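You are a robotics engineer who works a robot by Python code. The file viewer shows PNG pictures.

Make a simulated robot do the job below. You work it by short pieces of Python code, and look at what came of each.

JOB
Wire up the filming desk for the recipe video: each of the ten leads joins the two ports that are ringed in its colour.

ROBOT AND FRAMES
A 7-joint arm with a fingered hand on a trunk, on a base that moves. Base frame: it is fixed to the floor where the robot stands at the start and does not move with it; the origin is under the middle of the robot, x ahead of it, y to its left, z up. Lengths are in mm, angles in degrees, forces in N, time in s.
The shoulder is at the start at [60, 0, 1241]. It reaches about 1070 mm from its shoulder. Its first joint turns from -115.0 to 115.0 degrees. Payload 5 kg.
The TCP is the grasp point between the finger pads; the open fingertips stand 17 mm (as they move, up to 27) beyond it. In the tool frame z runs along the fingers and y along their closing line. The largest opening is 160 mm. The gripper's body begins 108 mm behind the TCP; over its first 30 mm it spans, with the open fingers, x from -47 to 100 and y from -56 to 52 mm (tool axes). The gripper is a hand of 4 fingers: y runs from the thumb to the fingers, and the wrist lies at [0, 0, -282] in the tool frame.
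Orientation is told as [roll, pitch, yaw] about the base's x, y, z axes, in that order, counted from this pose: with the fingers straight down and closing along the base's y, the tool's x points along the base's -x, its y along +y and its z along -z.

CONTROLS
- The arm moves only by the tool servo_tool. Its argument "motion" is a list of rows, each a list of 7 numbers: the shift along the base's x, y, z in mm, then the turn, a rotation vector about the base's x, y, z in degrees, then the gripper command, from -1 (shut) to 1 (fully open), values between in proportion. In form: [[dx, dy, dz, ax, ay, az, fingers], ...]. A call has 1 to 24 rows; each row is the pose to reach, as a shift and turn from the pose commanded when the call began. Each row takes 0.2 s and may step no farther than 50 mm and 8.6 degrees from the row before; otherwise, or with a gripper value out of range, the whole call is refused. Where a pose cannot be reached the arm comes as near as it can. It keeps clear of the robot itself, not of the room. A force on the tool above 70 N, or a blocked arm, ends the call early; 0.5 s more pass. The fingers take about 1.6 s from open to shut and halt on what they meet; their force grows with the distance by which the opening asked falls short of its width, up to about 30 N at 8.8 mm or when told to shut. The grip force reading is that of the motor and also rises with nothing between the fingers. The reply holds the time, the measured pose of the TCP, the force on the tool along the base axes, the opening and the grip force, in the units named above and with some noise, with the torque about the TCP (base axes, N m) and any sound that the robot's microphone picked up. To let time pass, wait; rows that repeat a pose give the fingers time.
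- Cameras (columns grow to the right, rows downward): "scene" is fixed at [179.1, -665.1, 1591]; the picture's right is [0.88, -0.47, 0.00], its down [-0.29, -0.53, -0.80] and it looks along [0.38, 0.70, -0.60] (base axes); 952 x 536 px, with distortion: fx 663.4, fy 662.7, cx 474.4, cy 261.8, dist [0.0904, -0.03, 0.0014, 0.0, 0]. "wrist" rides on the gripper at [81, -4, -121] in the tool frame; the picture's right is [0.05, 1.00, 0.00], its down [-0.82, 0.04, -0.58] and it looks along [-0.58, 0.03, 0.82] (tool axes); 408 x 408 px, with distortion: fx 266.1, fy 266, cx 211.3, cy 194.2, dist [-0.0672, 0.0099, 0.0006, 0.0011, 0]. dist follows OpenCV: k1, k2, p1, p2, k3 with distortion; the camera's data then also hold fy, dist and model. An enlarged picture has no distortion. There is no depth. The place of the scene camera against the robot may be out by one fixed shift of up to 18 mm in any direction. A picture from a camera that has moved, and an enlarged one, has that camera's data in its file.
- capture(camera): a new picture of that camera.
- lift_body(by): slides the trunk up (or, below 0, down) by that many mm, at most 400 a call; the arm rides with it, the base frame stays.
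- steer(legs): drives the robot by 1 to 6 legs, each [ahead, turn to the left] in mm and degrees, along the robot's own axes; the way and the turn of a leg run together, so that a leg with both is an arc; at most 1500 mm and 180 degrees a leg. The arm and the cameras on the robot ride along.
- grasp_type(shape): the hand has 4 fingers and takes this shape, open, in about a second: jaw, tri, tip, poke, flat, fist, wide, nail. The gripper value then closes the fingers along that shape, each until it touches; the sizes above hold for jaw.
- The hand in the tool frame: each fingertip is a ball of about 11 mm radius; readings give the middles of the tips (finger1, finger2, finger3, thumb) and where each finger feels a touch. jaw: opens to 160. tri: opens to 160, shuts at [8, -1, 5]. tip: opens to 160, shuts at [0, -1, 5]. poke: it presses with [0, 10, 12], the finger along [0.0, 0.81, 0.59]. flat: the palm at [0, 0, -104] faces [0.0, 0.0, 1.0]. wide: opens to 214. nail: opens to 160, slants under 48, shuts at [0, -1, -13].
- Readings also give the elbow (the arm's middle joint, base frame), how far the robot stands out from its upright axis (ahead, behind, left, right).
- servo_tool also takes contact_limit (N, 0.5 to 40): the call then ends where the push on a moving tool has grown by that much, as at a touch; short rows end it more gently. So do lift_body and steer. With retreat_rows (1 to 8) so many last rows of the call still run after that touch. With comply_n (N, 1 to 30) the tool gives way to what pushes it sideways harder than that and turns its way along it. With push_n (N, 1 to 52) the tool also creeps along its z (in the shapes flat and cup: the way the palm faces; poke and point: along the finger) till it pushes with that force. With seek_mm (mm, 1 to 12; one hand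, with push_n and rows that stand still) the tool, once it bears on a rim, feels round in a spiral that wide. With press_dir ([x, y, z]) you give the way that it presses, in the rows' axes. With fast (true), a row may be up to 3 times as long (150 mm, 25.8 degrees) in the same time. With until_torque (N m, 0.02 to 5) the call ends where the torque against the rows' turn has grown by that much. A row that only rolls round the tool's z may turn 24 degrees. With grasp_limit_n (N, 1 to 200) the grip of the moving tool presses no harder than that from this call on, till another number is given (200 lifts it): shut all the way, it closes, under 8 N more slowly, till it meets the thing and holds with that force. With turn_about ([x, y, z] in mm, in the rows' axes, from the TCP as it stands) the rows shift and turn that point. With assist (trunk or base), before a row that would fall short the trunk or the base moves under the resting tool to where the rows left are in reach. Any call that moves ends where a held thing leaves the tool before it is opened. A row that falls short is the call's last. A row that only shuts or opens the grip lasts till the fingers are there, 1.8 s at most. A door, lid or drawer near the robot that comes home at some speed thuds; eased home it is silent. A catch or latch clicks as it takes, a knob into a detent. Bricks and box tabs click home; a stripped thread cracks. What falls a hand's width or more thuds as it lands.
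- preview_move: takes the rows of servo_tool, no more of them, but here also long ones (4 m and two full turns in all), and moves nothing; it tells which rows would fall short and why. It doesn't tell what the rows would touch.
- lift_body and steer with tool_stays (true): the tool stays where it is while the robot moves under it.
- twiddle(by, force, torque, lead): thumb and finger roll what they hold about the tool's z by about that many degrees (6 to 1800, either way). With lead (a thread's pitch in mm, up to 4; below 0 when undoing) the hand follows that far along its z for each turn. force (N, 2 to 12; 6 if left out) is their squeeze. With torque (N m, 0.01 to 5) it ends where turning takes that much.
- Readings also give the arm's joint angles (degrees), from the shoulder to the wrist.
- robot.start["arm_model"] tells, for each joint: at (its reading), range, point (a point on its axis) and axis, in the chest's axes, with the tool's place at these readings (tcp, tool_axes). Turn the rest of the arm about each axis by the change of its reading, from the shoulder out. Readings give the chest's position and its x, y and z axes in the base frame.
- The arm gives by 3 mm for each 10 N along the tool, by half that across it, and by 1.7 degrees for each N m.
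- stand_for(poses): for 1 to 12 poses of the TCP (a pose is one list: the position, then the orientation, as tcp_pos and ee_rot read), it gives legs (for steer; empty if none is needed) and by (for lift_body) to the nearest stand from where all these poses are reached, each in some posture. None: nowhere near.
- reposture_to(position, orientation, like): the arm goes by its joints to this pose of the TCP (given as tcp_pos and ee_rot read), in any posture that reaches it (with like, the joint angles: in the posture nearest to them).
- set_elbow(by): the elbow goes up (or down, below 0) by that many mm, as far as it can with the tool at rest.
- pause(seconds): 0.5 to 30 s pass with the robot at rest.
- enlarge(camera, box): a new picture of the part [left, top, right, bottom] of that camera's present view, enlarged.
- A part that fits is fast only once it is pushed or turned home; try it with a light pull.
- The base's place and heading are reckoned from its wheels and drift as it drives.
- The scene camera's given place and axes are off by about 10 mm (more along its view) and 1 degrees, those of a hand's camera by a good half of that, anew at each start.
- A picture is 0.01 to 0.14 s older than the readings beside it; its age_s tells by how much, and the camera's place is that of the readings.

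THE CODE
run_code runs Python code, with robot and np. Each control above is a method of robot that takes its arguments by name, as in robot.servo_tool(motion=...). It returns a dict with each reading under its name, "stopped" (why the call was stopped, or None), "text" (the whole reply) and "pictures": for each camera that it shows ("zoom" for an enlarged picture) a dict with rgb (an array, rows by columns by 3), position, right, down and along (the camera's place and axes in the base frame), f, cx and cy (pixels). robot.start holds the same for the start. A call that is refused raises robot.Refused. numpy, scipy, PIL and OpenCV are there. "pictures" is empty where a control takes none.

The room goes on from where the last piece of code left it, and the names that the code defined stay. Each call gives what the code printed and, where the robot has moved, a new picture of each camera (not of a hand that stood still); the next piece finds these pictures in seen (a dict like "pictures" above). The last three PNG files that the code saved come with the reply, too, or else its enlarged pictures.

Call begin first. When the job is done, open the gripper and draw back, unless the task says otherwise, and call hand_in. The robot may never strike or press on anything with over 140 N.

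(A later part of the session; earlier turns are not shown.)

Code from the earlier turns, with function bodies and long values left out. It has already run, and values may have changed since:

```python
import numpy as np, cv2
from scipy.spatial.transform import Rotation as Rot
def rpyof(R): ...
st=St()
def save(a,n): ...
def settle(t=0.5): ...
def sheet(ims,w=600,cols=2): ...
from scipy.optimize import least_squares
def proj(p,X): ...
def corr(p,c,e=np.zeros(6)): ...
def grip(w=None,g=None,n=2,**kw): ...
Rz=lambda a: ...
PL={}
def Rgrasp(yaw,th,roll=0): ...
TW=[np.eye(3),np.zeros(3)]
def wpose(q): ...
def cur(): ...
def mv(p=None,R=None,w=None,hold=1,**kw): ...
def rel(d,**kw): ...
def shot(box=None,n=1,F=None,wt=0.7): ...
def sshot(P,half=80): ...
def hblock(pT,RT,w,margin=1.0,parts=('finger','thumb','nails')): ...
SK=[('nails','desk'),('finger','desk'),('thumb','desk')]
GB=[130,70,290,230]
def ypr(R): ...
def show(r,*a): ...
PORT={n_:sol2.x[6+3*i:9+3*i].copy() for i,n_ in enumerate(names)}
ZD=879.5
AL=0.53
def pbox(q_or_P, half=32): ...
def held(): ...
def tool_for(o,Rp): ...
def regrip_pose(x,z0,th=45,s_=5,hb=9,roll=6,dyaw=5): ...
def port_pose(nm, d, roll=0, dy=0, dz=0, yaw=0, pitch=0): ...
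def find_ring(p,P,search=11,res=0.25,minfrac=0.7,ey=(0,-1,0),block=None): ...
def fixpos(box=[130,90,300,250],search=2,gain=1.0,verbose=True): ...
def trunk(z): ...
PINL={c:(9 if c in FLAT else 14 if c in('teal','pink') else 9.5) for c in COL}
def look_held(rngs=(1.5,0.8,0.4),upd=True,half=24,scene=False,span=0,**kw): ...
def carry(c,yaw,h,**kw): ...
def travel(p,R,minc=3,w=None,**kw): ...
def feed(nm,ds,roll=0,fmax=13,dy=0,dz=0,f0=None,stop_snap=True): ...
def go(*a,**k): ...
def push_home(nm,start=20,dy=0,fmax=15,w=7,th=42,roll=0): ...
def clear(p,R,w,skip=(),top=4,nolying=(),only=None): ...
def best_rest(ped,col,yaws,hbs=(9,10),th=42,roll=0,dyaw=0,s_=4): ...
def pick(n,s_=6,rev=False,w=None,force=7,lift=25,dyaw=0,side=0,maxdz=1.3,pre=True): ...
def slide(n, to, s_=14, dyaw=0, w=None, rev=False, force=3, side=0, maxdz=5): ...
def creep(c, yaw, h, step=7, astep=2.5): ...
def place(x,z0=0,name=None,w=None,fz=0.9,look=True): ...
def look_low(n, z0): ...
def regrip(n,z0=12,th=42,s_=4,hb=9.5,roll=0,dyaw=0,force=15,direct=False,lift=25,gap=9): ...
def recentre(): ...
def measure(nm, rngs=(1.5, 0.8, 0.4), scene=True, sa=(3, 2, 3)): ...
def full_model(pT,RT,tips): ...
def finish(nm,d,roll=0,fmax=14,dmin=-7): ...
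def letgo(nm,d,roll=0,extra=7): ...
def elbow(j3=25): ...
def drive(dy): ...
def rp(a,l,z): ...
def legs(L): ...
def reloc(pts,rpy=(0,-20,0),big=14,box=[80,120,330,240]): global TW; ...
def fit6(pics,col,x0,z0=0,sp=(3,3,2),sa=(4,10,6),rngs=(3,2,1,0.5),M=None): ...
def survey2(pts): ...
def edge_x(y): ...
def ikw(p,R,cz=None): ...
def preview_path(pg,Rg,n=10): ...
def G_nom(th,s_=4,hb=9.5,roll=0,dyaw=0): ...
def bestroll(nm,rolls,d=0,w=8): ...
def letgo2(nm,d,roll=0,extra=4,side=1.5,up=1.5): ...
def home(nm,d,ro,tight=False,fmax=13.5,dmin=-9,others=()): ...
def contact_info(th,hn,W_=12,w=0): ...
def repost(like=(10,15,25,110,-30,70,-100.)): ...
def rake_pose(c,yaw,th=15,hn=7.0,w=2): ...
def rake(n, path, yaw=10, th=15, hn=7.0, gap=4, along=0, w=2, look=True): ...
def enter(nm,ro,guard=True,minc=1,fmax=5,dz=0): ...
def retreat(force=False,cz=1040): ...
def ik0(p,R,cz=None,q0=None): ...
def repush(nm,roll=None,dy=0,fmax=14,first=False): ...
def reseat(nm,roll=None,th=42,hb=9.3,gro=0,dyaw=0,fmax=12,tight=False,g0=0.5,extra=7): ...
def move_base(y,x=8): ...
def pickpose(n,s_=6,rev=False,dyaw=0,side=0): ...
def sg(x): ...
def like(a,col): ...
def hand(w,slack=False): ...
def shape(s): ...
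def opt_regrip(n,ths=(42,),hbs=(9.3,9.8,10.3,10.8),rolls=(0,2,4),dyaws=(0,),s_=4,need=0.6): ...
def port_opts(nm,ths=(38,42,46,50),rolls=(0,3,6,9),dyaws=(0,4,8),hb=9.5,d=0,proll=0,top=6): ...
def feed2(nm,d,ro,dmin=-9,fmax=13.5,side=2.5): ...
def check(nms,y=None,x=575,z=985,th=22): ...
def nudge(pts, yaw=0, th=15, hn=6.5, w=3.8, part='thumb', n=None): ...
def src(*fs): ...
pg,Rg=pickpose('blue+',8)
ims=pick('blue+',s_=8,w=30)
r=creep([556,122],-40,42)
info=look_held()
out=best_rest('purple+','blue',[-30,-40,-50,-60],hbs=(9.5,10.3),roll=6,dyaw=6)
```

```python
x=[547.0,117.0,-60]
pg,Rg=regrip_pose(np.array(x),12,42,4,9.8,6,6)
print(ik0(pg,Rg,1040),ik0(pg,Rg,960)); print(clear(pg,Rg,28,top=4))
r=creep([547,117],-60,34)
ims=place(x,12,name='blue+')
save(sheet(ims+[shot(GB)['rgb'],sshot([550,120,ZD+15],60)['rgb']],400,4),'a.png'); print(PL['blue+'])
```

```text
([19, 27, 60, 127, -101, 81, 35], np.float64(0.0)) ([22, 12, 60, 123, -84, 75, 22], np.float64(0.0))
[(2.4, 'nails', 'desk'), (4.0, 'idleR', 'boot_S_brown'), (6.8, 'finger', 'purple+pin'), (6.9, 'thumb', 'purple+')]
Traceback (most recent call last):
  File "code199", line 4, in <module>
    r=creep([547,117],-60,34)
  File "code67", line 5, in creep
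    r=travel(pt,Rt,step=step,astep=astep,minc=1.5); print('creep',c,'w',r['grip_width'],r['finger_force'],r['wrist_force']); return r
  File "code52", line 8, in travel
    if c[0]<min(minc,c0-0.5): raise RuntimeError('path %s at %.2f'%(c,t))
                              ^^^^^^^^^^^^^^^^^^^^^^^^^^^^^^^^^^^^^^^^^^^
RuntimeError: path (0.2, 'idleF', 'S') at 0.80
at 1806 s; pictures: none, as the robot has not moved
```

```python
def place_pose(x,z0=12):
    yn=np.degrees(np.arctan2(*(cur()[1]@st.G[1])[[1,0],0])); Rt=Rz((x[2]-yn+180)%360-180)@cur()[1]; return np.array([x[0],x[1],ZD+6+z0])-Rt@(st.G[0]-14*st.G[1][:,0]),Rt
for yaw in (-35,-40,-45,-50):
    out=best_rest('purple+','blue',[yaw],hbs=(9.8,),roll=6,dyaw=6)
    o_=out[0]; print(yaw,o_[5].round(1),o_[6],[clear(*place_pose(o_[5]),w,top=2) for w in (13,25)],clear(*regrip_pose(o_[5],12,42,4,9.8,6,6),28,top=3))
```

```text
-35 [545.1 112.5 -35. ] (2.4, 'nails', 'purple+') [[(0.7, 'nails', 'purple+'), (4.0, 'finger', 'purple+')], [(3.8, 'nails', 'purple+'), (4.2, 'nails', 'purple+pin')]] [(2.4, 'nails', 'desk'), (3.2, 'nails', 'purple+pin'), (5.9, 'finger', 'purple+')]
-40 [544.8 115.3 -40. ] (2.4, 'nails', 'purple+pin') [[(1.4, 'nails', 'purple+'), (4.2, 'nails', 'purple+pin')], [(4.2, 'nails', 'purple+pin'), (5.4, 'nails', 'purple+')]] [(2.4, 'nails', 'desk'), (3.5, 'nails', 'purple+pin'), (6.2, 'thumb', 'purple+')]
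-45 [546.4 119.5 -45. ] (2.5, 'nails', 'purple+pin') [[(4.1, 'nails', 'purple+'), (4.2, 'nails', 'purple+pin')], [(4.9, 'nails', 'purple+pin'), (7.6, 'finger', 'purple+pin')]] [(2.4, 'nails', 'desk'), (4.9, 'thumb', 'purple+'), (5.8, 'nails', 'purple+pin')]
-50 [545.5 114.8 -50. ] (2.4, 'nails', 'purple+pin') [[(0.9, 'nails', 'purple+'), (4.2, 'finger', 'purple+')], [(4.2, 'nails', 'purple+pin'), (5.0, 'nails', 'purple+')]] [(2.4, 'nails', 'desk'), (3.5, 'nails', 'purple+pin'), (6.6, 'finger', 'purple+pin')]
at 1806 s; pictures: none, as the robot has not moved
```

```python
x=[546.8,118.7,-46]
r=creep(x[:2],x[2],34)
ims=place(x,12,name='blue+')
save(sheet(ims+[shot(GB)['rgb'],sshot([550,120,ZD+15],60)['rgb']],400,4),'a.png'); print(PL['blue+'])
```

```text
creep [546.8, 118.7] w 13.4 7.0 [-0.5, 0.1, -0.7]
held d [ 0.12  0.07 -0.22] [-0.25 -0.42 -0.1 ] 70 80 sd [0.1 0.7 1.3 1.4 0.5]
set down at -1.1 [0.42, -0.31, 2.35]
look blue+ [546.22 118.42 -48.41] d [-0.58 -0.28 -2.41] 111 133 0.9458855390548706
[546.22 118.42 -48.41]
at 1817 s; pictures: scene, wrist, a.png
```

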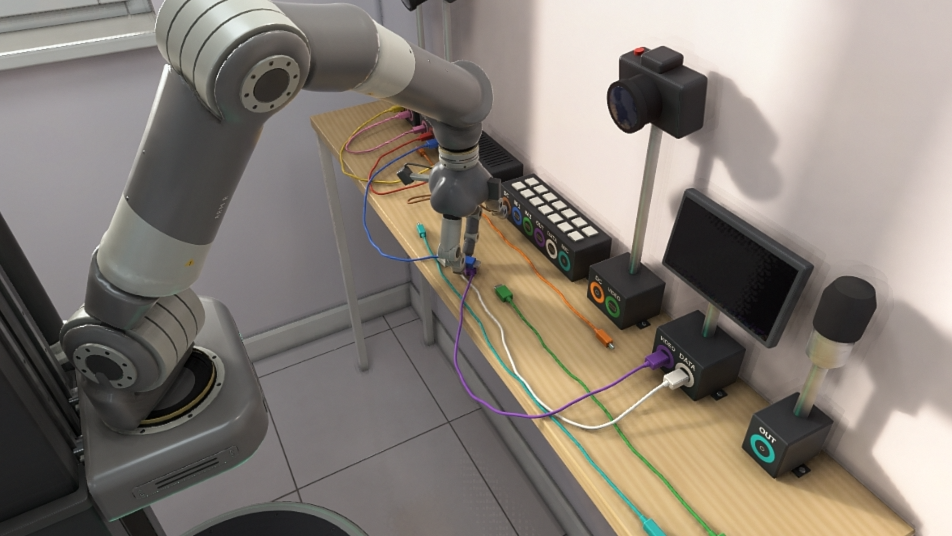

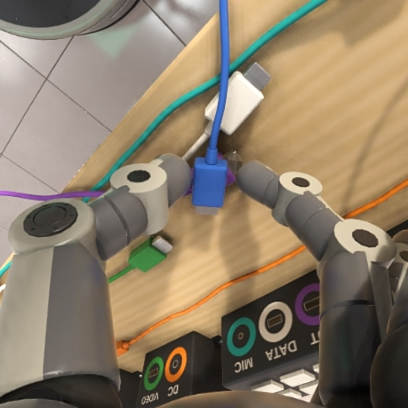

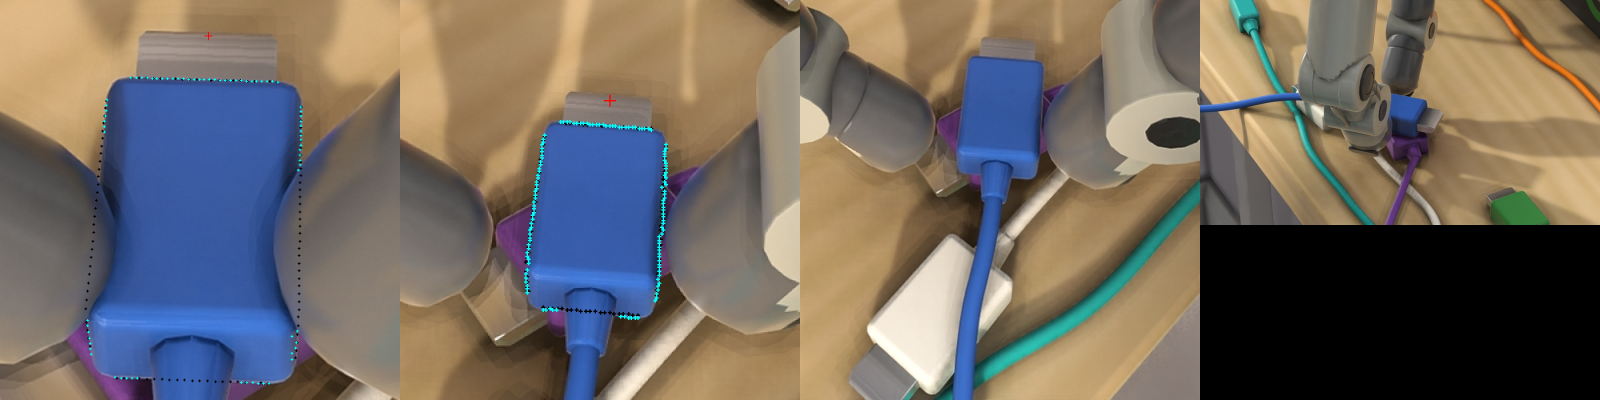

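```python
st.col='blue'
out=port_opts('S_blue',ths=(38,42,46,50),rolls=(0,3,6,9),dyaws=(0,3,6,9),hb=9.8,d=0,top=8)
out=port_opts('S_blue',ths=(42,),rolls=(3,6,9),dyaws=(0,3,6),hb=9.8,d=4,top=9)
print(PINL)
```

```text
(38, 9, 9, [(1.5, 'finger', 'plug_S_brown'), (4.8, 'nails', 'plug_S_brown')])
(42, 9, 9, [(1.5, 'finger', 'plug_S_brown'), (4.8, 'nails', 'plug_S_brown')])
(46, 9, 9, [(1.4, 'finger', 'plug_S_brown'), (4.7, 'nails', 'plug_S_brown')])
(50, 9, 9, [(1.3, 'finger', 'plug_S_brown'), (4.7, 'finger', 'boot_S_brown')])
(38, 9, 6, [(1.1, 'finger', 'plug_S_brown'), (1.6, 'idleFs', 'P')])
(42, 9, 6, [(1.0, 'finger', 'plug_S_brown'), (3.9, 'idleFs', 'P')])
(46, 9, 6, [(0.9, 'finger', 'plug_S_brown'), (4.6, 'finger', 'boot_S_brown')])
(38, 9, 3, [(0.7, 'finger', 'plug_S_brown'), (0.8, 'idleFs', 'P')])
(42, 9, 6, [(2.2, 'finger', 'plug_S_brown'), (4.8, 'nails', 'plug_S_brown')])
(42, 9, 3, [(1.5, 'finger', 'plug_S_brown'), (3.3, 'idleFs', 'P')])
(42, 6, 6, [(1.3, 'finger', 'plug_S_brown'), (3.6, 'finger', 'boot_S_brown')])
(42, 9, 0, [(0.8, 'idleFs', 'P'), (0.9, 'finger', 'plug_S_brown')])
(42, 3, 6, [(0.6, 'finger', 'plug_S_brown'), (2.1, 'finger', 'boot_S_brown')])
(42, 6, 3, [(0.2, 'idleFs', 'P'), (0.6, 'finger', 'plug_S_brown')])
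(42, 3, 3, [(-0.3, 'finger', 'plug_S_brown'), (0.3, 'idleFs', 'P')])
(42, 6, 0, [(-2.1, 'idleFs', 'P'), (-0.1, 'finger', 'plug_S_brown')])
(42, 3, 0, [(-3.6, 'idleFs', 'P'), (-1.2, 'finger', 'plug_S_brown')])
{'purple': 9, 'blue': 9, 'green': 9, 'teal': 14, 'pink': 14, 'red': 9.5, 'orange': 9.5, 'brown': 9.5, 'yellow': 9.5, 'white': 9}
at 1817 s; pictures: none, as the robot has not moved
```

```python
r=grip(28); st.w=28; r=rel([0,0,30],step=8)
r=mv(cur()[0]+[-15,10,15],Rgrasp(-42,20,3),step=10); trunk(960)
print(opt_regrip('blue+',hbs=(9.5,9.8),rolls=(7,),dyaws=(6,)))
ims=regrip('blue+',12,th=42,s_=4,hb=9.7,roll=7,dyaw=6,force=14,direct=False)
save(sheet(ims+[shot(GB)['rgb']],400,3),'a.png'); print(st.last['joint angles'])
```

```text
{'th': 42, 's_': 4, 'hb': 9.5, 'roll': 7, 'dyaw': 6} (1.7, 'nails', 'desk')
{'th': 42, 's_': 4, 'hb': 9.5, 'roll': 7, 'dyaw': 6}
[(5.0, 'nails', 'purple+pin'), (5.4, 'thumb', 'purple+'), (7.4, 'finger', 'purple+pin')]
look blue+ [547.61 117.73 -46.43] d [ 1.39 -0.69  1.98] 51 123 0.9409594535827637
low blue+ [-0.19 -0.21 -0.91 -1.58  0.81 -0.97] 61 104
at plug [0.29, 0.16, -0.11] None [43.0, 6.0, 76.6, 131.1, -81.6, 58.3, 20.6]
low blue+ [ 0.06  0.81  0.71  6.62  0.9  -0.61] 55 98
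shut w 12.8 gf 6.1 F [-0.23, 0.3, -0.19] tips [0.5, 16.6, 7.0] [0.4, -21.3, 3.7] [30.1, 98.1, 2.7] touch [None, [0.9, 8.6, 5.1], None, [0.7, -11.1, 5.5]] 
held d [-0.03 -0.86  0.01] [ 2.32 -2.44 -3.96] 46 57 sd [0.4 0.3 0.9 0.5 1.7]
[46.3, -4.5, 75.6, 129.5, -66.2, 50.6, 11.0]
at 1831 s; pictures: scene, wrist, a.png
```

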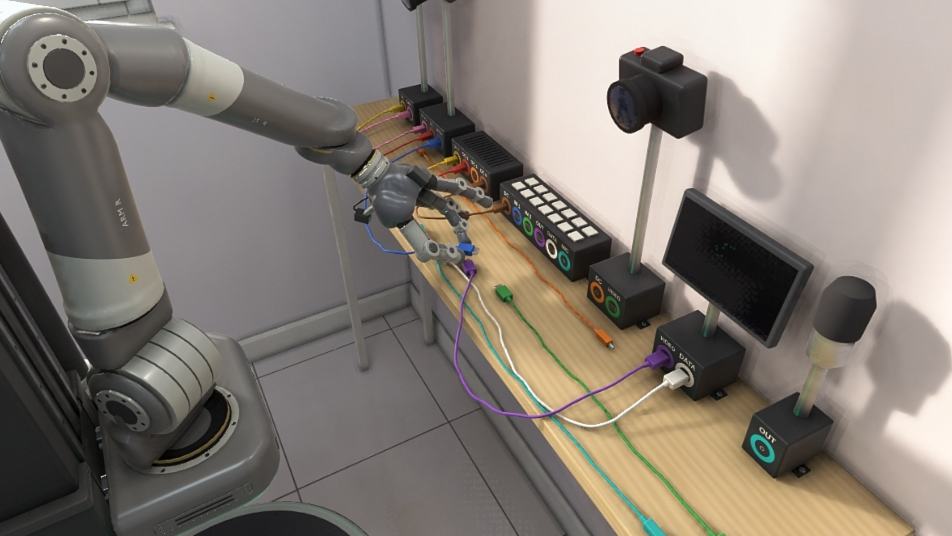

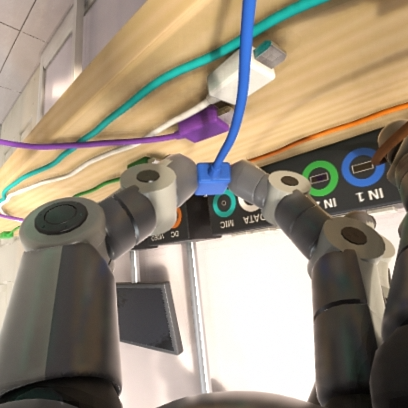

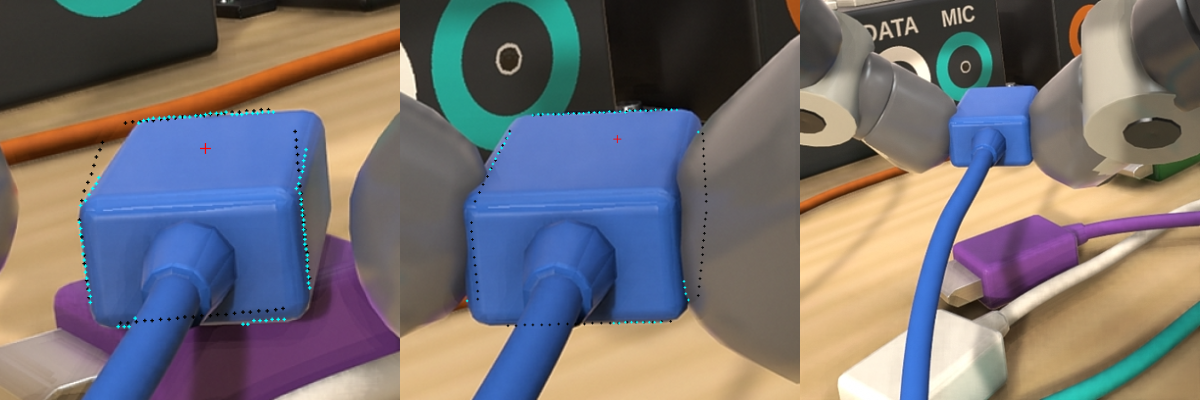

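```python
print(st.last['grip_width'],st.last['finger_force'])
st.G=G_nom(42,4,9.7,7,6)
r=carry([575,140],-25,58,guard=False); r=carry([608,178],0,62,guard=False); print(r['grip_width'],r['finger_force'],r['joint angles'])
recentre(); ims=measure('S_blue',rngs=(2.5,1.5,0.8,0.4),sa=(5,3,6)); ims+=measure('S_blue')
save(sheet(ims,400,4),'a.png')
```

```text
12.8 6.1
11.7 6.5 [-1.3, -4.0, 12.0, 129.2, 3.8, 13.9, -87.6]
recentre -1.5
fix [ 0.11 -0.21  0.23] [-0.17  0.06 -0.02] [('S_blue', np.float64(0.32))]
scene [-0.31 -0.09  0.38] 3
measure [-1.28  0.6   1.55  1.3  -0.66  0.72] [(13, 54), (53, 69)] 65 sd [0.2 0.3 0.2 1.4 0.9 1.1]
fix [ 0.25 -0.   -0.1 ] [-0.09  0.03 -0.  ] [('S_blue', np.float64(0.33))]
scene [-0.54 -0.16  0.45] 3
measure [-0.51 -0.4   0.25  0.75 -0.64  0.03] [(11, 55), (52, 66)] 59 sd [0.3 0.5 0.2 1.3 1.  1. ]
at 1834 s; pictures: scene, wrist, a.png
```

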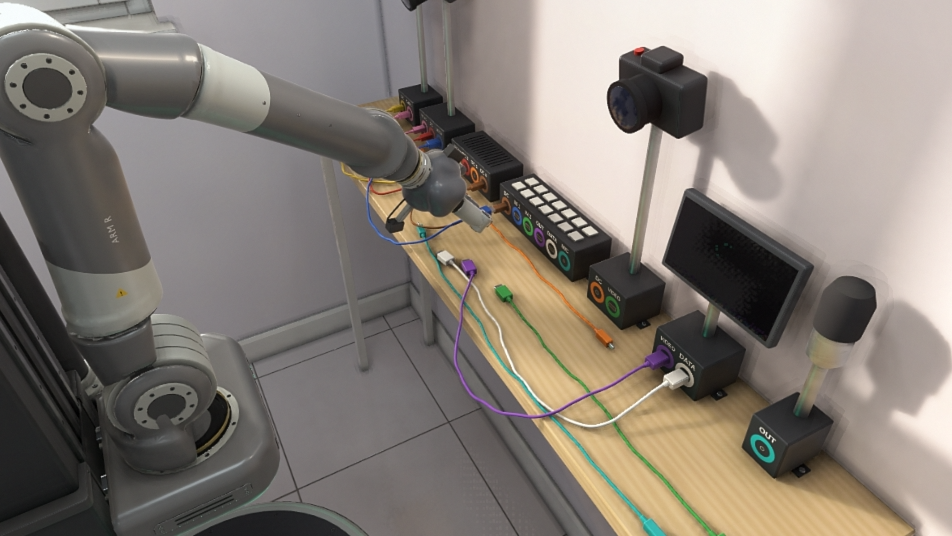

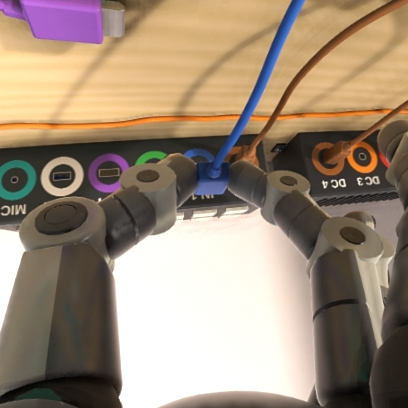

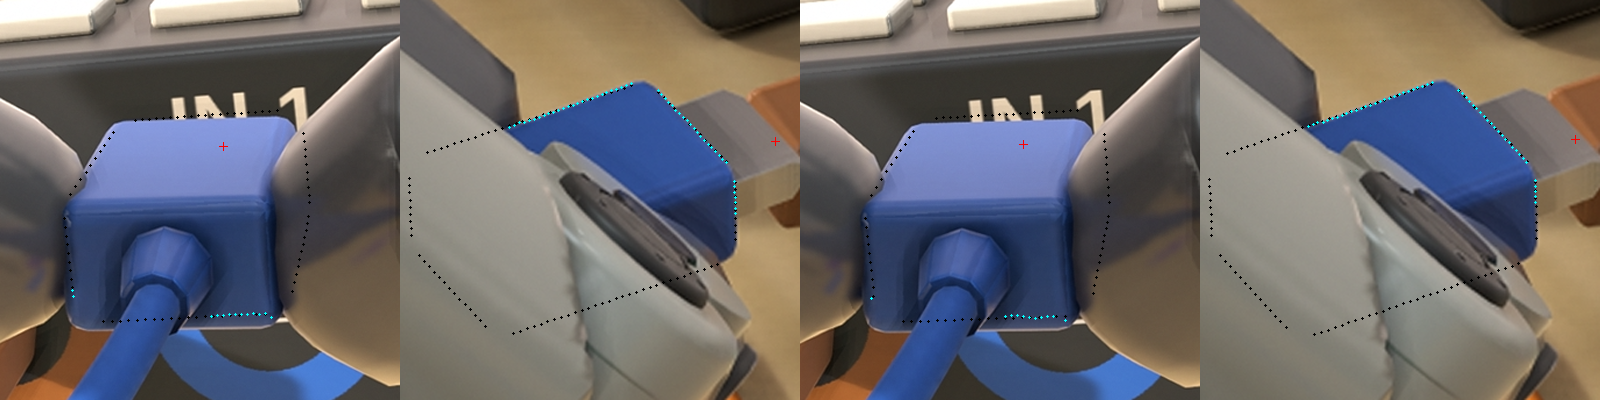

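```python
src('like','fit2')
r=grip(g=-1,n=3,grasp_limit_n=15); r=settle(0.5); show(r)
o,Rp=held(); q=shot(pbox(o+Rp@[-14,0,0],22),wt=1.0); im=q['rgb']; print(im.shape)
save(im,'a.png')
```

```text
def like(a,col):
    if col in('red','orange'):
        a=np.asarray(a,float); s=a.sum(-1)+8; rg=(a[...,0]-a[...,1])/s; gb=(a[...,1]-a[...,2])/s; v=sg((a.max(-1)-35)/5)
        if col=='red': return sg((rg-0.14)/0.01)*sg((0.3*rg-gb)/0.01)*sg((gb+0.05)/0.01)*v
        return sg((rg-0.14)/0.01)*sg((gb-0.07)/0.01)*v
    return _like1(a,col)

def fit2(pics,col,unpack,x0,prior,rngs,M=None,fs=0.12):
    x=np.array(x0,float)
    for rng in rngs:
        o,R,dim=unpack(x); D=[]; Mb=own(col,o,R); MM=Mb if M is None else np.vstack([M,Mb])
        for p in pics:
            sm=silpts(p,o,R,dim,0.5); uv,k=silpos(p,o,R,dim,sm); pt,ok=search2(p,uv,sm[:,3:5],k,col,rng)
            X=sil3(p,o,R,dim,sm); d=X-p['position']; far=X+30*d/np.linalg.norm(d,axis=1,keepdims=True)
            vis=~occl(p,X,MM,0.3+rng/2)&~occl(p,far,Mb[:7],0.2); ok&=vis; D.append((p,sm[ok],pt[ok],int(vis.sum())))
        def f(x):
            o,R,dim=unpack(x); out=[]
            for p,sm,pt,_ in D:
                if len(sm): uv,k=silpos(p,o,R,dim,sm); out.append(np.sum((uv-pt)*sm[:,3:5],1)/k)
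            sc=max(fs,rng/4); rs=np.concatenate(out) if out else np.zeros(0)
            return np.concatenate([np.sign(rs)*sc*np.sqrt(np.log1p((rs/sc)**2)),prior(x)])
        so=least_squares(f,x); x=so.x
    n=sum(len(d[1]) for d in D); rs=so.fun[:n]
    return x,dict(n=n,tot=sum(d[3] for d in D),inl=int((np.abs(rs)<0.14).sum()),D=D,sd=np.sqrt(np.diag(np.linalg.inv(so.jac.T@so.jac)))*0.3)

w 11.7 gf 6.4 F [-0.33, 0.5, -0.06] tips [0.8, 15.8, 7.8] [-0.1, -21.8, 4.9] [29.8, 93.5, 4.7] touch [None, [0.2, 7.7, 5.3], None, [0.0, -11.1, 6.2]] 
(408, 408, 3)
at 1835 s; pictures: scene, wrist, a.png
```

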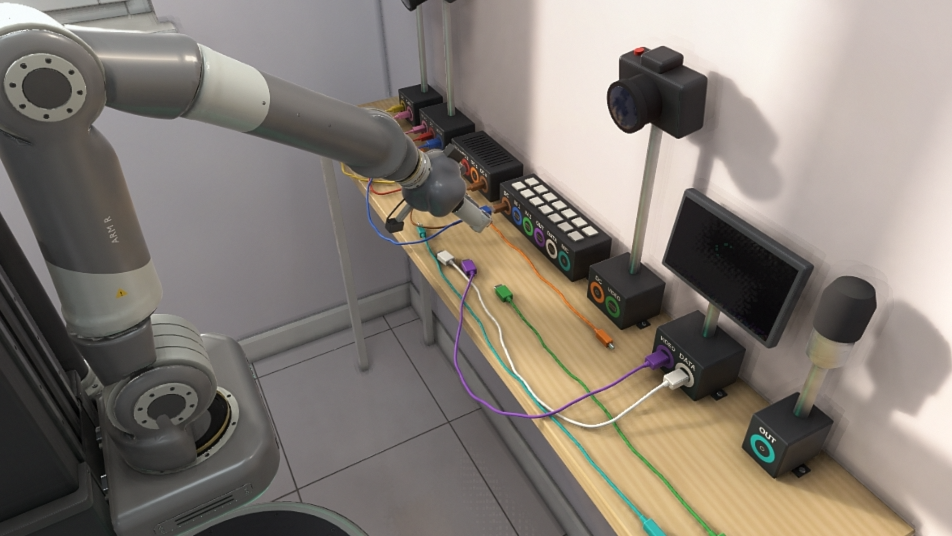

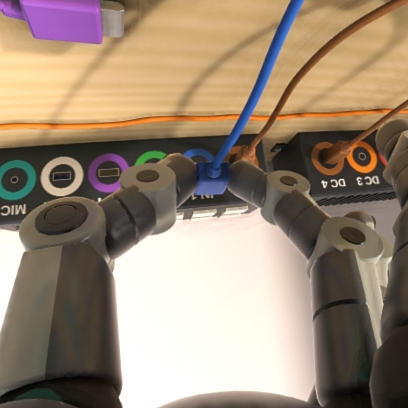

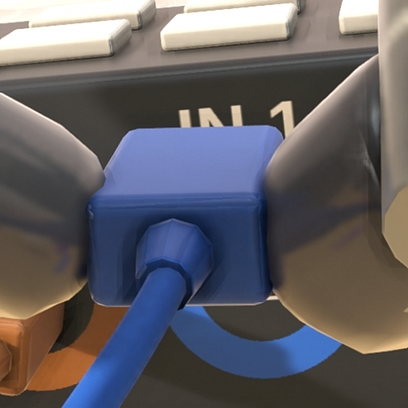

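```python
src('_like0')
_like2=like
def like(a,col):
    if col=='blue':
        a=np.asarray(a,float); s=a.sum(-1)+8; br=(a[...,2]-a[...,0])/s; bg=(a[...,2]-a[...,1])/s
        return sg((br-0.09)/0.012)*sg((bg-0.06)/0.012)*sg((a.max(-1)-35)/5)
    return _like2(a,col)
ims=measure('S_blue',rngs=(2,1.2,0.8,0.4),sa=(4,3,4)); ims+=measure('S_blue')
save(sheet(ims,400,4),'a.png')
```

```text
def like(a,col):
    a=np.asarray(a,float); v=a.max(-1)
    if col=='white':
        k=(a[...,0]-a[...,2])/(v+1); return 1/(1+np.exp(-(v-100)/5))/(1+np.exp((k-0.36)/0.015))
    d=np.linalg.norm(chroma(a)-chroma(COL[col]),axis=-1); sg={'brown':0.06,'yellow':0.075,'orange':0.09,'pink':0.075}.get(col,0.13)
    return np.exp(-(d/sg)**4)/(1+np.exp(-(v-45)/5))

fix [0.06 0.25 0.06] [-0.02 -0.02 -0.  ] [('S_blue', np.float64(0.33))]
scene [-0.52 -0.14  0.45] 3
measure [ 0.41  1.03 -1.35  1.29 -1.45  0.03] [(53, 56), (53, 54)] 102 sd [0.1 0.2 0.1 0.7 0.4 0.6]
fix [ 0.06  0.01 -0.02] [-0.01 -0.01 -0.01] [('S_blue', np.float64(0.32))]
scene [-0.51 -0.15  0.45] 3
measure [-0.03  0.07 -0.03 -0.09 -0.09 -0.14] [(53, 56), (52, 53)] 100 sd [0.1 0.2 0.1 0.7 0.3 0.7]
at 1835 s; pictures: a.png
```

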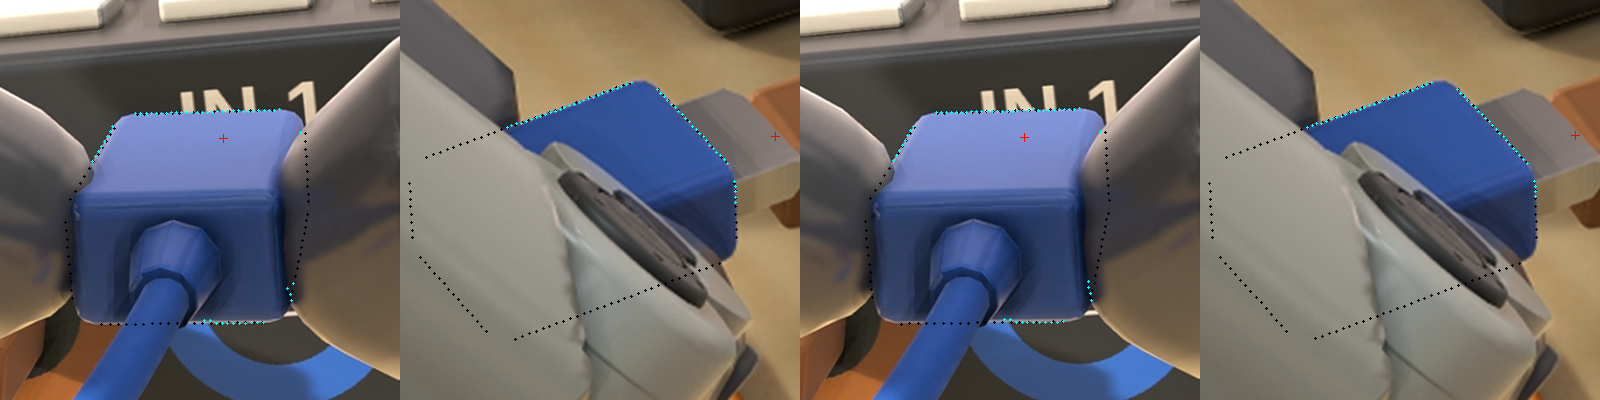

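```python
for d in (13,8,4,0): print(d,clear(*tool_for(*port_pose('S_blue',d,0)),12,top=3))
r=travel(*tool_for(*port_pose('S_blue',26,0,dz=20)),guard=False); ims=measure('S_blue'); print(r['joint angles'],r['grip_width'],r['finger_force'])
print(rpyof(cur()[1]))
save(sheet(ims,400,4),'a.png')
```

```text
13 [(3.4, 'finger', 'boot_S_brown'), (6.3, 'finger', 'plug_S_brown'), (7.2, 'nails', 'plug_S_brown')]
8 [(2.9, 'finger', 'plug_S_brown'), (3.4, 'finger', 'boot_S_brown'), (5.6, 'idleFs', 'P')]
4 [(0.7, 'finger', 'plug_S_brown'), (1.6, 'idleFs', 'P'), (3.3, 'finger', 'boot_S_brown')]
0 [(-2.4, 'idleFs', 'P'), (-0.7, 'finger', 'plug_S_brown'), (3.3, 'finger', 'boot_S_brown')]
no rings
scene [-0.33  0.14  0.22] 3
measure [ 0.51  0.24 -0.13  0.12  0.02  0.44] [(57, 57), (2, 18)] 53 sd [0.4 0.2 0.2 0.7 0.4 0.6]
[1.0, 2.8, 15.5, 122.1, -11.5, 18.6, -76.6] 11.7 6.6
[  8.15 -38.55   0.41]
at 1836 s; pictures: scene, wrist, a.png
```

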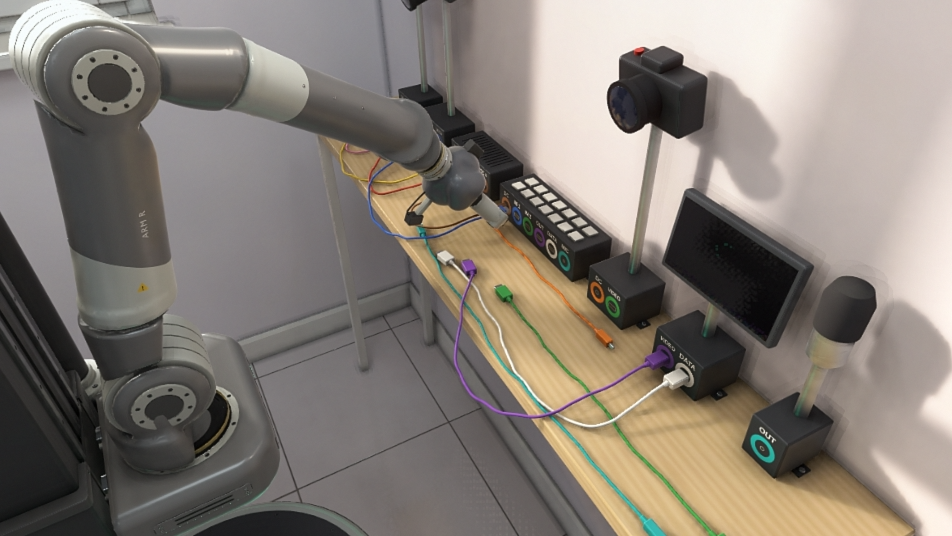

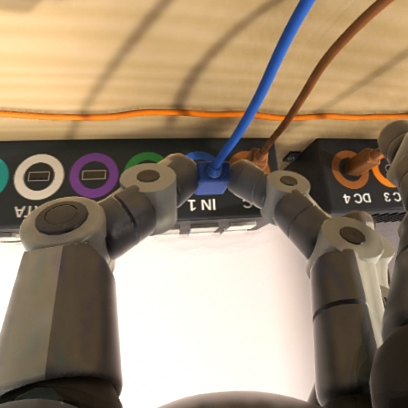

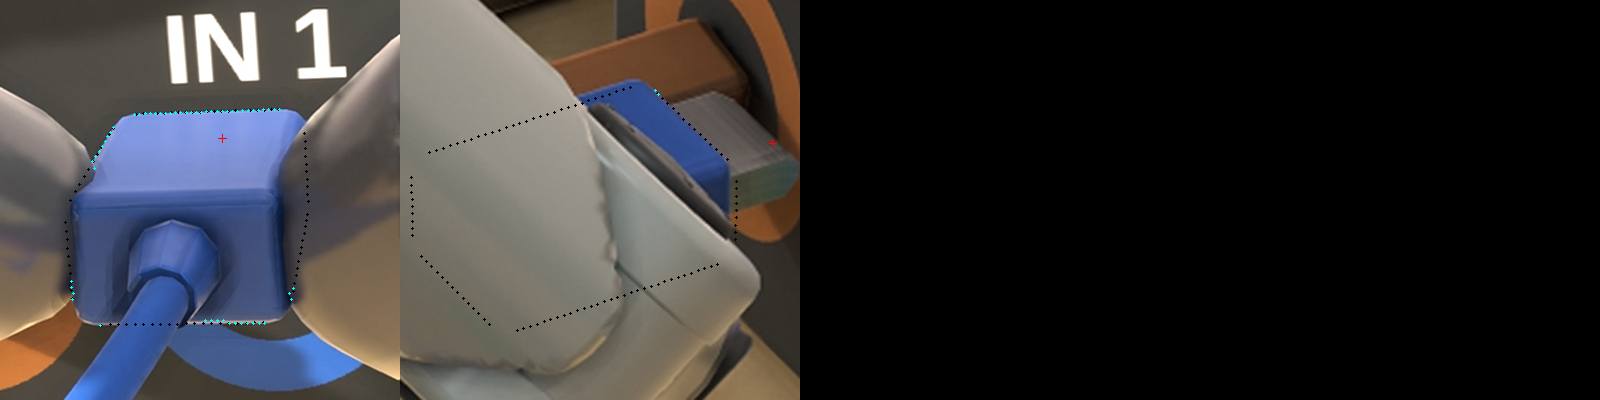

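```python
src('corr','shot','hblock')
def fix2(boxes=([0,110,140,250],[130,90,300,250],[290,100,408,230]),search=2,gain=1.0,sp=0.8,sa=0.08,upd=True):
    ob=[]; qs=[]
    for b in boxes:
        q=shot(b,n=1); qs.append(q); blk=hblock(*wpose(q),st.last['grip_width']); h,w=q['rgb'].shape[:2]
        for n_,P in PORT.items():
            if (P-q['position'])@q['along']<30: continue
            uv=proj(q,P)
            if 0<uv[0]<w and 0<uv[1]<h:
                o=find_ring(q,P,search=search,minfrac=0.3,block=blk)
                if o: ob.append((n_,o,q))
    if not ob: print('no rings'); return None
    nx=Rz(AL)[:,0]
    def f(e):
        out=[]
        for n_,o,q in ob:
            qq=corr(q,np.zeros(6),e); u=o['euv']; d=np.c_[(u[:,0]-qq['cx'])/qq['f'],(u[:,1]-qq['cy'])/qq['f'],np.ones(len(u))]@np.array([qq['right'],qq['down'],qq['along']])
            X=qq['position']+d*(((PORT[n_]-qq['position'])@nx)/(d@nx))[:,None]; out.append((np.linalg.norm(X-PORT[n_],axis=1)-o['er'])/0.25)
        return np.concatenate(out+[e[:3]/sp,e[3:]/sa])
    e=least_squares(f,np.zeros(6)).x; qq=corr(qs[0],np.zeros(6),e)
    d=wpose(qq)[0]-cur()[0]; dr=Rot.from_matrix(wpose(qq)[1]@cur()[1].T).as_rotvec(degrees=True)
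    print('fix2',d,dr,[(n_,round(float(o['inl']),2)) for n_,o,_ in ob])
    if upd: st.p=st.p+gain*TW[0].T@d; st.R=Rot.from_rotvec(0.5*TW[0].T@dr,degrees=True).as_matrix()@st.R; st.var=0.02
    return d
fix2(upd=False); fix2(upd=False); fix2(boxes=([0,110,140,250],),upd=False); fix2(boxes=([290,100,408,230],),upd=False)
```

```text
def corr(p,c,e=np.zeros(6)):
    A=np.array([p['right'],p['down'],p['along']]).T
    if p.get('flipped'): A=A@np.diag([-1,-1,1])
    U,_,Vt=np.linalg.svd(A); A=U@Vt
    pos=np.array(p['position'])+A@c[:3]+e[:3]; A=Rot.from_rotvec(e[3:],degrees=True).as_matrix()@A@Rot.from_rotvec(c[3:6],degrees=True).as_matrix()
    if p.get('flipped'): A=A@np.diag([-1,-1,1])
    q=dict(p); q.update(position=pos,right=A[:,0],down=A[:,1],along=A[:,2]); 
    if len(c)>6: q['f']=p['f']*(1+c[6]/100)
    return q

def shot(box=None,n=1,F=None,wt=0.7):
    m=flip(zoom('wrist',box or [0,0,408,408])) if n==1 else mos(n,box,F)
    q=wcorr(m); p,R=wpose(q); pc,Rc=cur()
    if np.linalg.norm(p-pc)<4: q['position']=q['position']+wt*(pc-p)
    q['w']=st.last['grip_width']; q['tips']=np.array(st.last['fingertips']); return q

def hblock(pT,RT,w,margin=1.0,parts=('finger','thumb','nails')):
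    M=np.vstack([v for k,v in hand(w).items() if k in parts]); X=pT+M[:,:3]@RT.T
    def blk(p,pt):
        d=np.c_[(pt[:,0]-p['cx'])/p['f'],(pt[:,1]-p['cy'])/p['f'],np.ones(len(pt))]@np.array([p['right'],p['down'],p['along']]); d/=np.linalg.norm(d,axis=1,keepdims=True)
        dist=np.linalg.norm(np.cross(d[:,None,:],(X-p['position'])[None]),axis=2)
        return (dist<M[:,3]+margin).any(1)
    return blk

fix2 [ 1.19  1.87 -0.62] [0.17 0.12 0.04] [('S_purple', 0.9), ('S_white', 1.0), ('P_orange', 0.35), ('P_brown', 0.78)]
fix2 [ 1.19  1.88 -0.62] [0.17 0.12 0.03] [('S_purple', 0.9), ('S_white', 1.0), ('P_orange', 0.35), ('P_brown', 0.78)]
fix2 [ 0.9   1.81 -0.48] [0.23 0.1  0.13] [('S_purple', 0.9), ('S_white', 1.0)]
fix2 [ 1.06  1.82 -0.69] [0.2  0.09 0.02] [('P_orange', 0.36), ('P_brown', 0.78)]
at 1836 s; pictures: 2618_zoom.png, 2619_zoom.png, 2620_zoom.png
```

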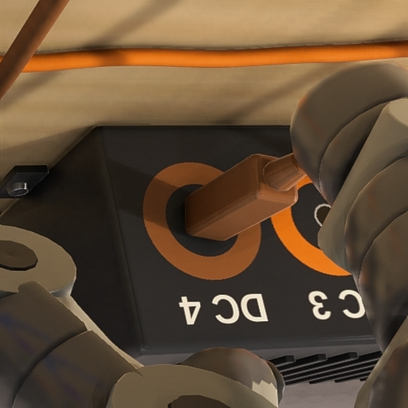

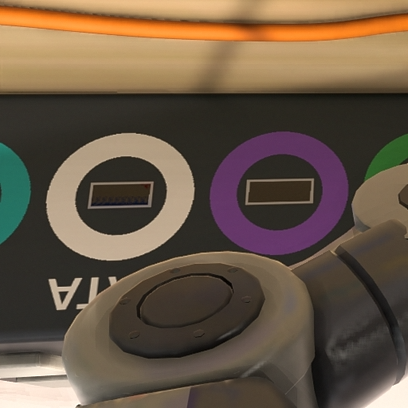

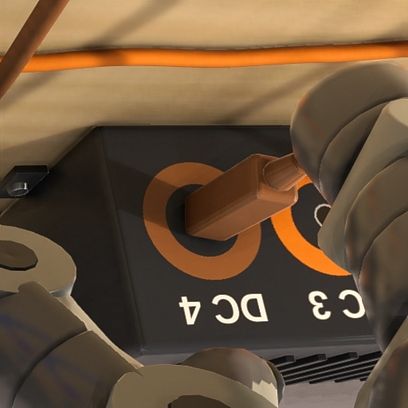

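```python
_fixpos1=fixpos
def fixpos(*a,**k): return fix2()
fixpos()
r=carry([604,178],0,62,guard=False); ims=measure('S_blue',rngs=(2,1.2,0.8,0.4),sa=(4,3,4)); ims+=measure('S_blue')
print(st.G[0],ypr(G_nom(42,4,9.7,7,6)[1].T@st.G[1]),G_nom(42,4,9.7,7,6)[0])
save(sheet(ims,400,4),'a.png')
```

```text
fix2 [ 1.19  1.88 -0.62] [0.17 0.12 0.04] [('S_purple', 0.9), ('S_white', 1.0), ('P_orange', 0.34), ('P_brown', 0.78)]
fix2 [-1.37 -1.76  0.73] [-0.16 -0.05 -0.23] [('S_purple', 0.59), ('S_white', 1.0), ('S_teal', 1.0), ('P_orange', 0.9), ('P_brown', 0.79)]
scene [-0.31 -0.03  0.5 ] 3
measure [-0.99 -0.14  0.77  0.13  0.78  0.21] [(56, 56), (12, 17)] 66 sd [0.3 0.2 0.2 0.8 0.4 0.7]
fix2 [ 0.01 -0.02  0.01] [-0.08 -0.02 -0.11] [('S_purple', 0.59), ('S_white', 1.0), ('S_teal', 1.0), ('P_orange', 0.92), ('P_brown', 0.79)]
scene [-0.43 -0.41  0.46] 2
measure [-0.17 -0.06  0.1   0.16  0.15  0.01] [(55, 55), (10, 14)] 64 sd [0.3 0.2 0.2 0.8 0.4 0.7]
[-15.34  -2.65  20.64] [ 3.64 -1.95  1.25] [-15.57  -3.67  23.28]
at 1837 s; pictures: scene, wrist, a.png
```

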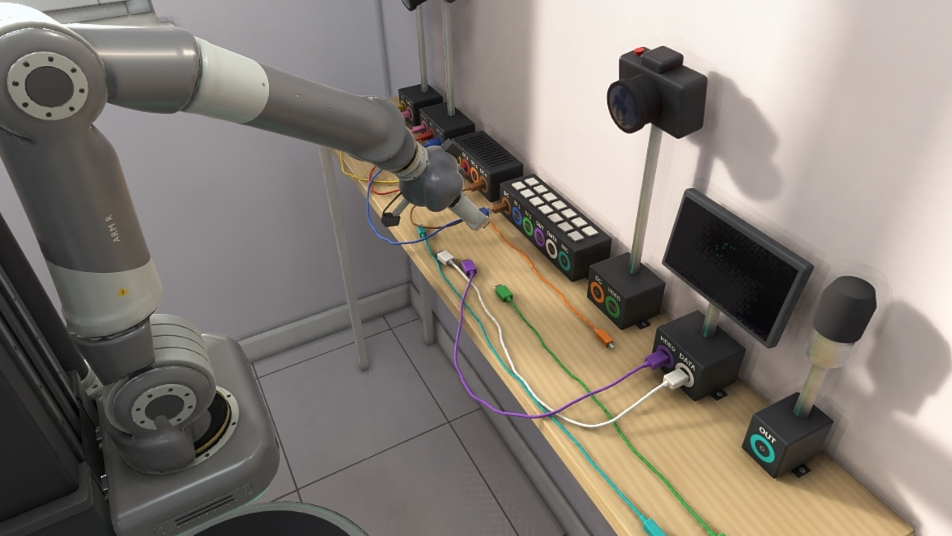

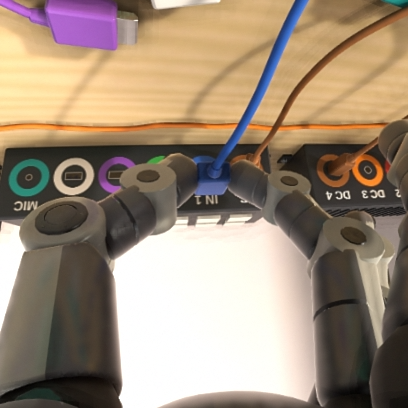

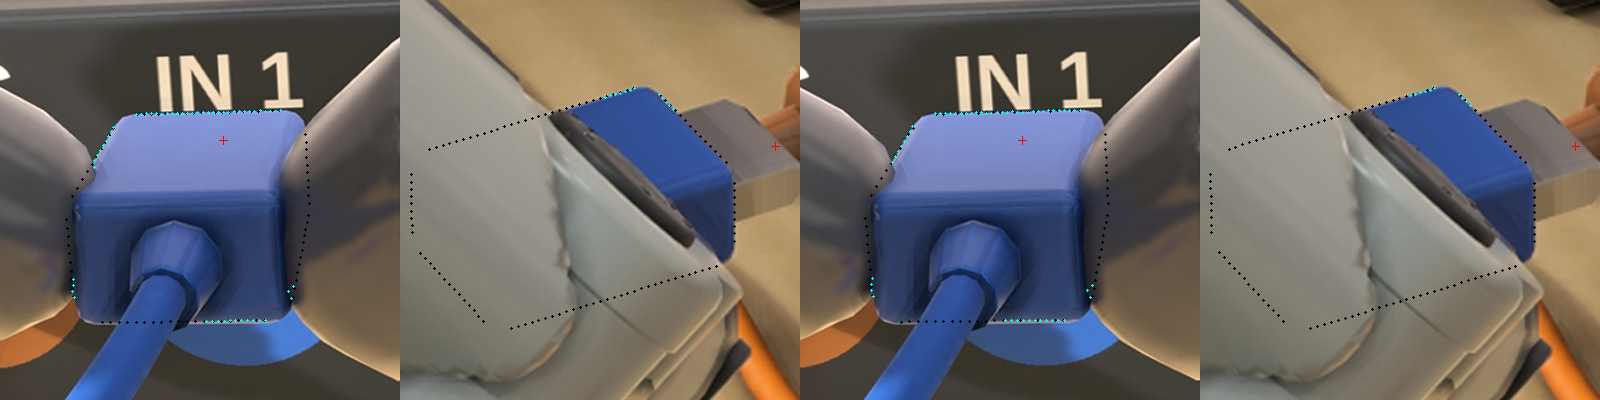

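```python
def approach(nm,ro=0,dz=18,minc=1):
    pin=PINL[nm[2:]]
    r=travel(*tool_for(*port_pose(nm,pin+12,ro,dz=dz*0.6)),guard=False,step=8); fixpos()
    r=travel(*tool_for(*port_pose(nm,pin+6,ro)),step=5,guard=False,minc=minc); fixpos()
    r=mv(*tool_for(*port_pose(nm,pin+4,ro)),step=3,hold=2); ims=measure(nm)
    r=mv(*tool_for(*port_pose(nm,pin+2.5,ro)),hold=2); fixpos(); print(r['joint angles'],r['mean force']); return ims
ims=approach('S_blue')
save(sheet(ims+[sshot(PORT['S_blue'],25)['rgb']],400,4),'a.png')
```

```text
fix2 [-0.03 -0.38 -1.21] [ 0.19  0.19 -0.04] [('S_purple', 0.58), ('S_white', 0.9), ('P_brown', 0.79)]
fix2 [-0.64  0.65  0.47] [ 0.04 -0.14 -0.02] [('S_purple', 0.45), ('S_white', 0.76), ('S_blue', 0.39), ('P_brown', 0.8)]
fix2 [0.33 0.06 0.06] [ 0.04 -0.19 -0.06] [('S_purple', 0.46), ('S_white', 0.78), ('S_blue', 0.4), ('P_brown', 0.79)]
scene [-0.66  0.07  0.57] 4
measure [ 0.27  0.2  -0.1  -0.4   0.23 -0.16] [(50, 52), (19, 31)] 68 sd [0.3 0.2 0.2 0.7 0.4 0.7]
fix2 [-0.18 -0.14  0.1 ] [-0.28 -0.05 -0.19] [('S_purple', 0.46), ('S_white', 0.79), ('S_blue', 0.4), ('P_brown', 0.8)]
[-0.8, 5.9, 14.0, 122.5, -22.2, 14.0, -63.8] [0.18, -0.07, -0.07]
at 1842 s; pictures: scene, wrist, a.png
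```

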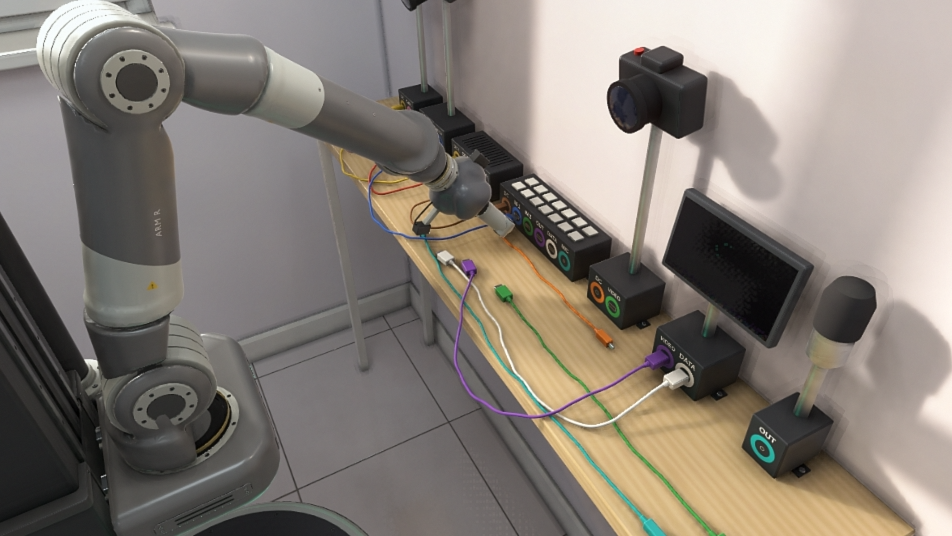

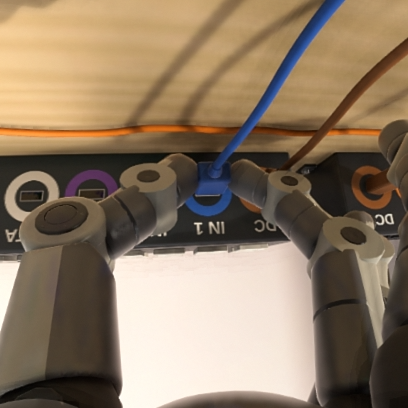

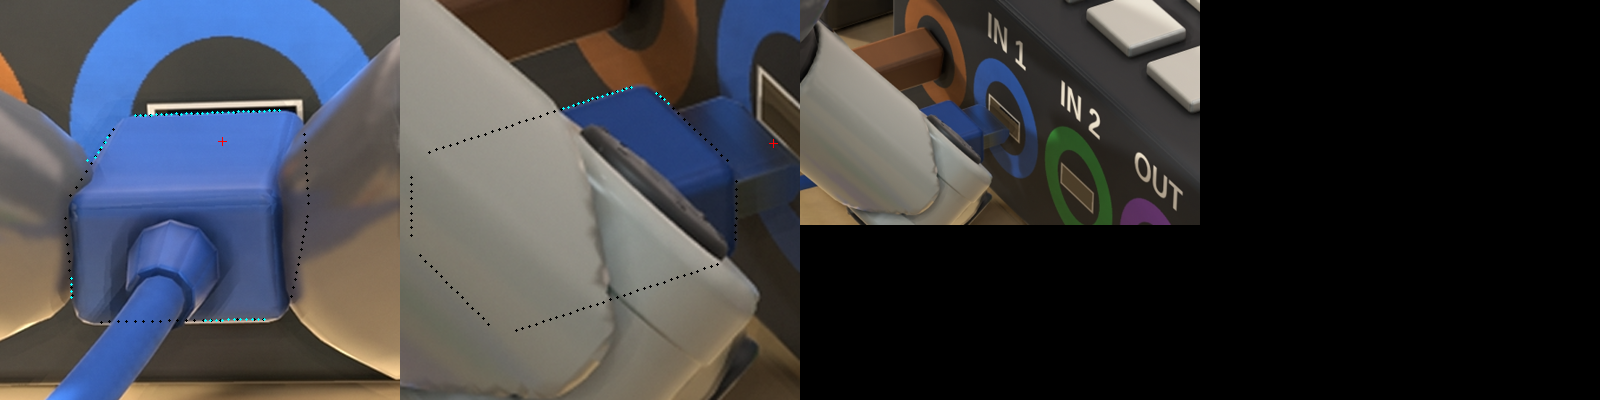

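```python
d=feed('S_blue',[9.5,8,6.5,5],0,fmax=5)
save(sheet([sshot(PORT['S_blue'],22)['rgb'],shot(GB)['rgb']],500,2),'a.png'); print(d)
```

```text
9.5 [-0.   0.1  0.3] w 12.4 gf 7.3 idle False False [93.8, 5.2]
8 [-0.7  0.6 -0.1] w 12.4 gf 6.6 idle False False [93.8, 5.2]
6.5 [-1.9 -0.  -0.1] w 12.1 gf 9.2 idle False False [93.8, 5.2]
5 [-4.  -0.3 -0.3] w 11.9 gf 14.9 idle False False [93.8, 5.2]
5
at 1846 s; pictures: scene, wrist, a.png
```

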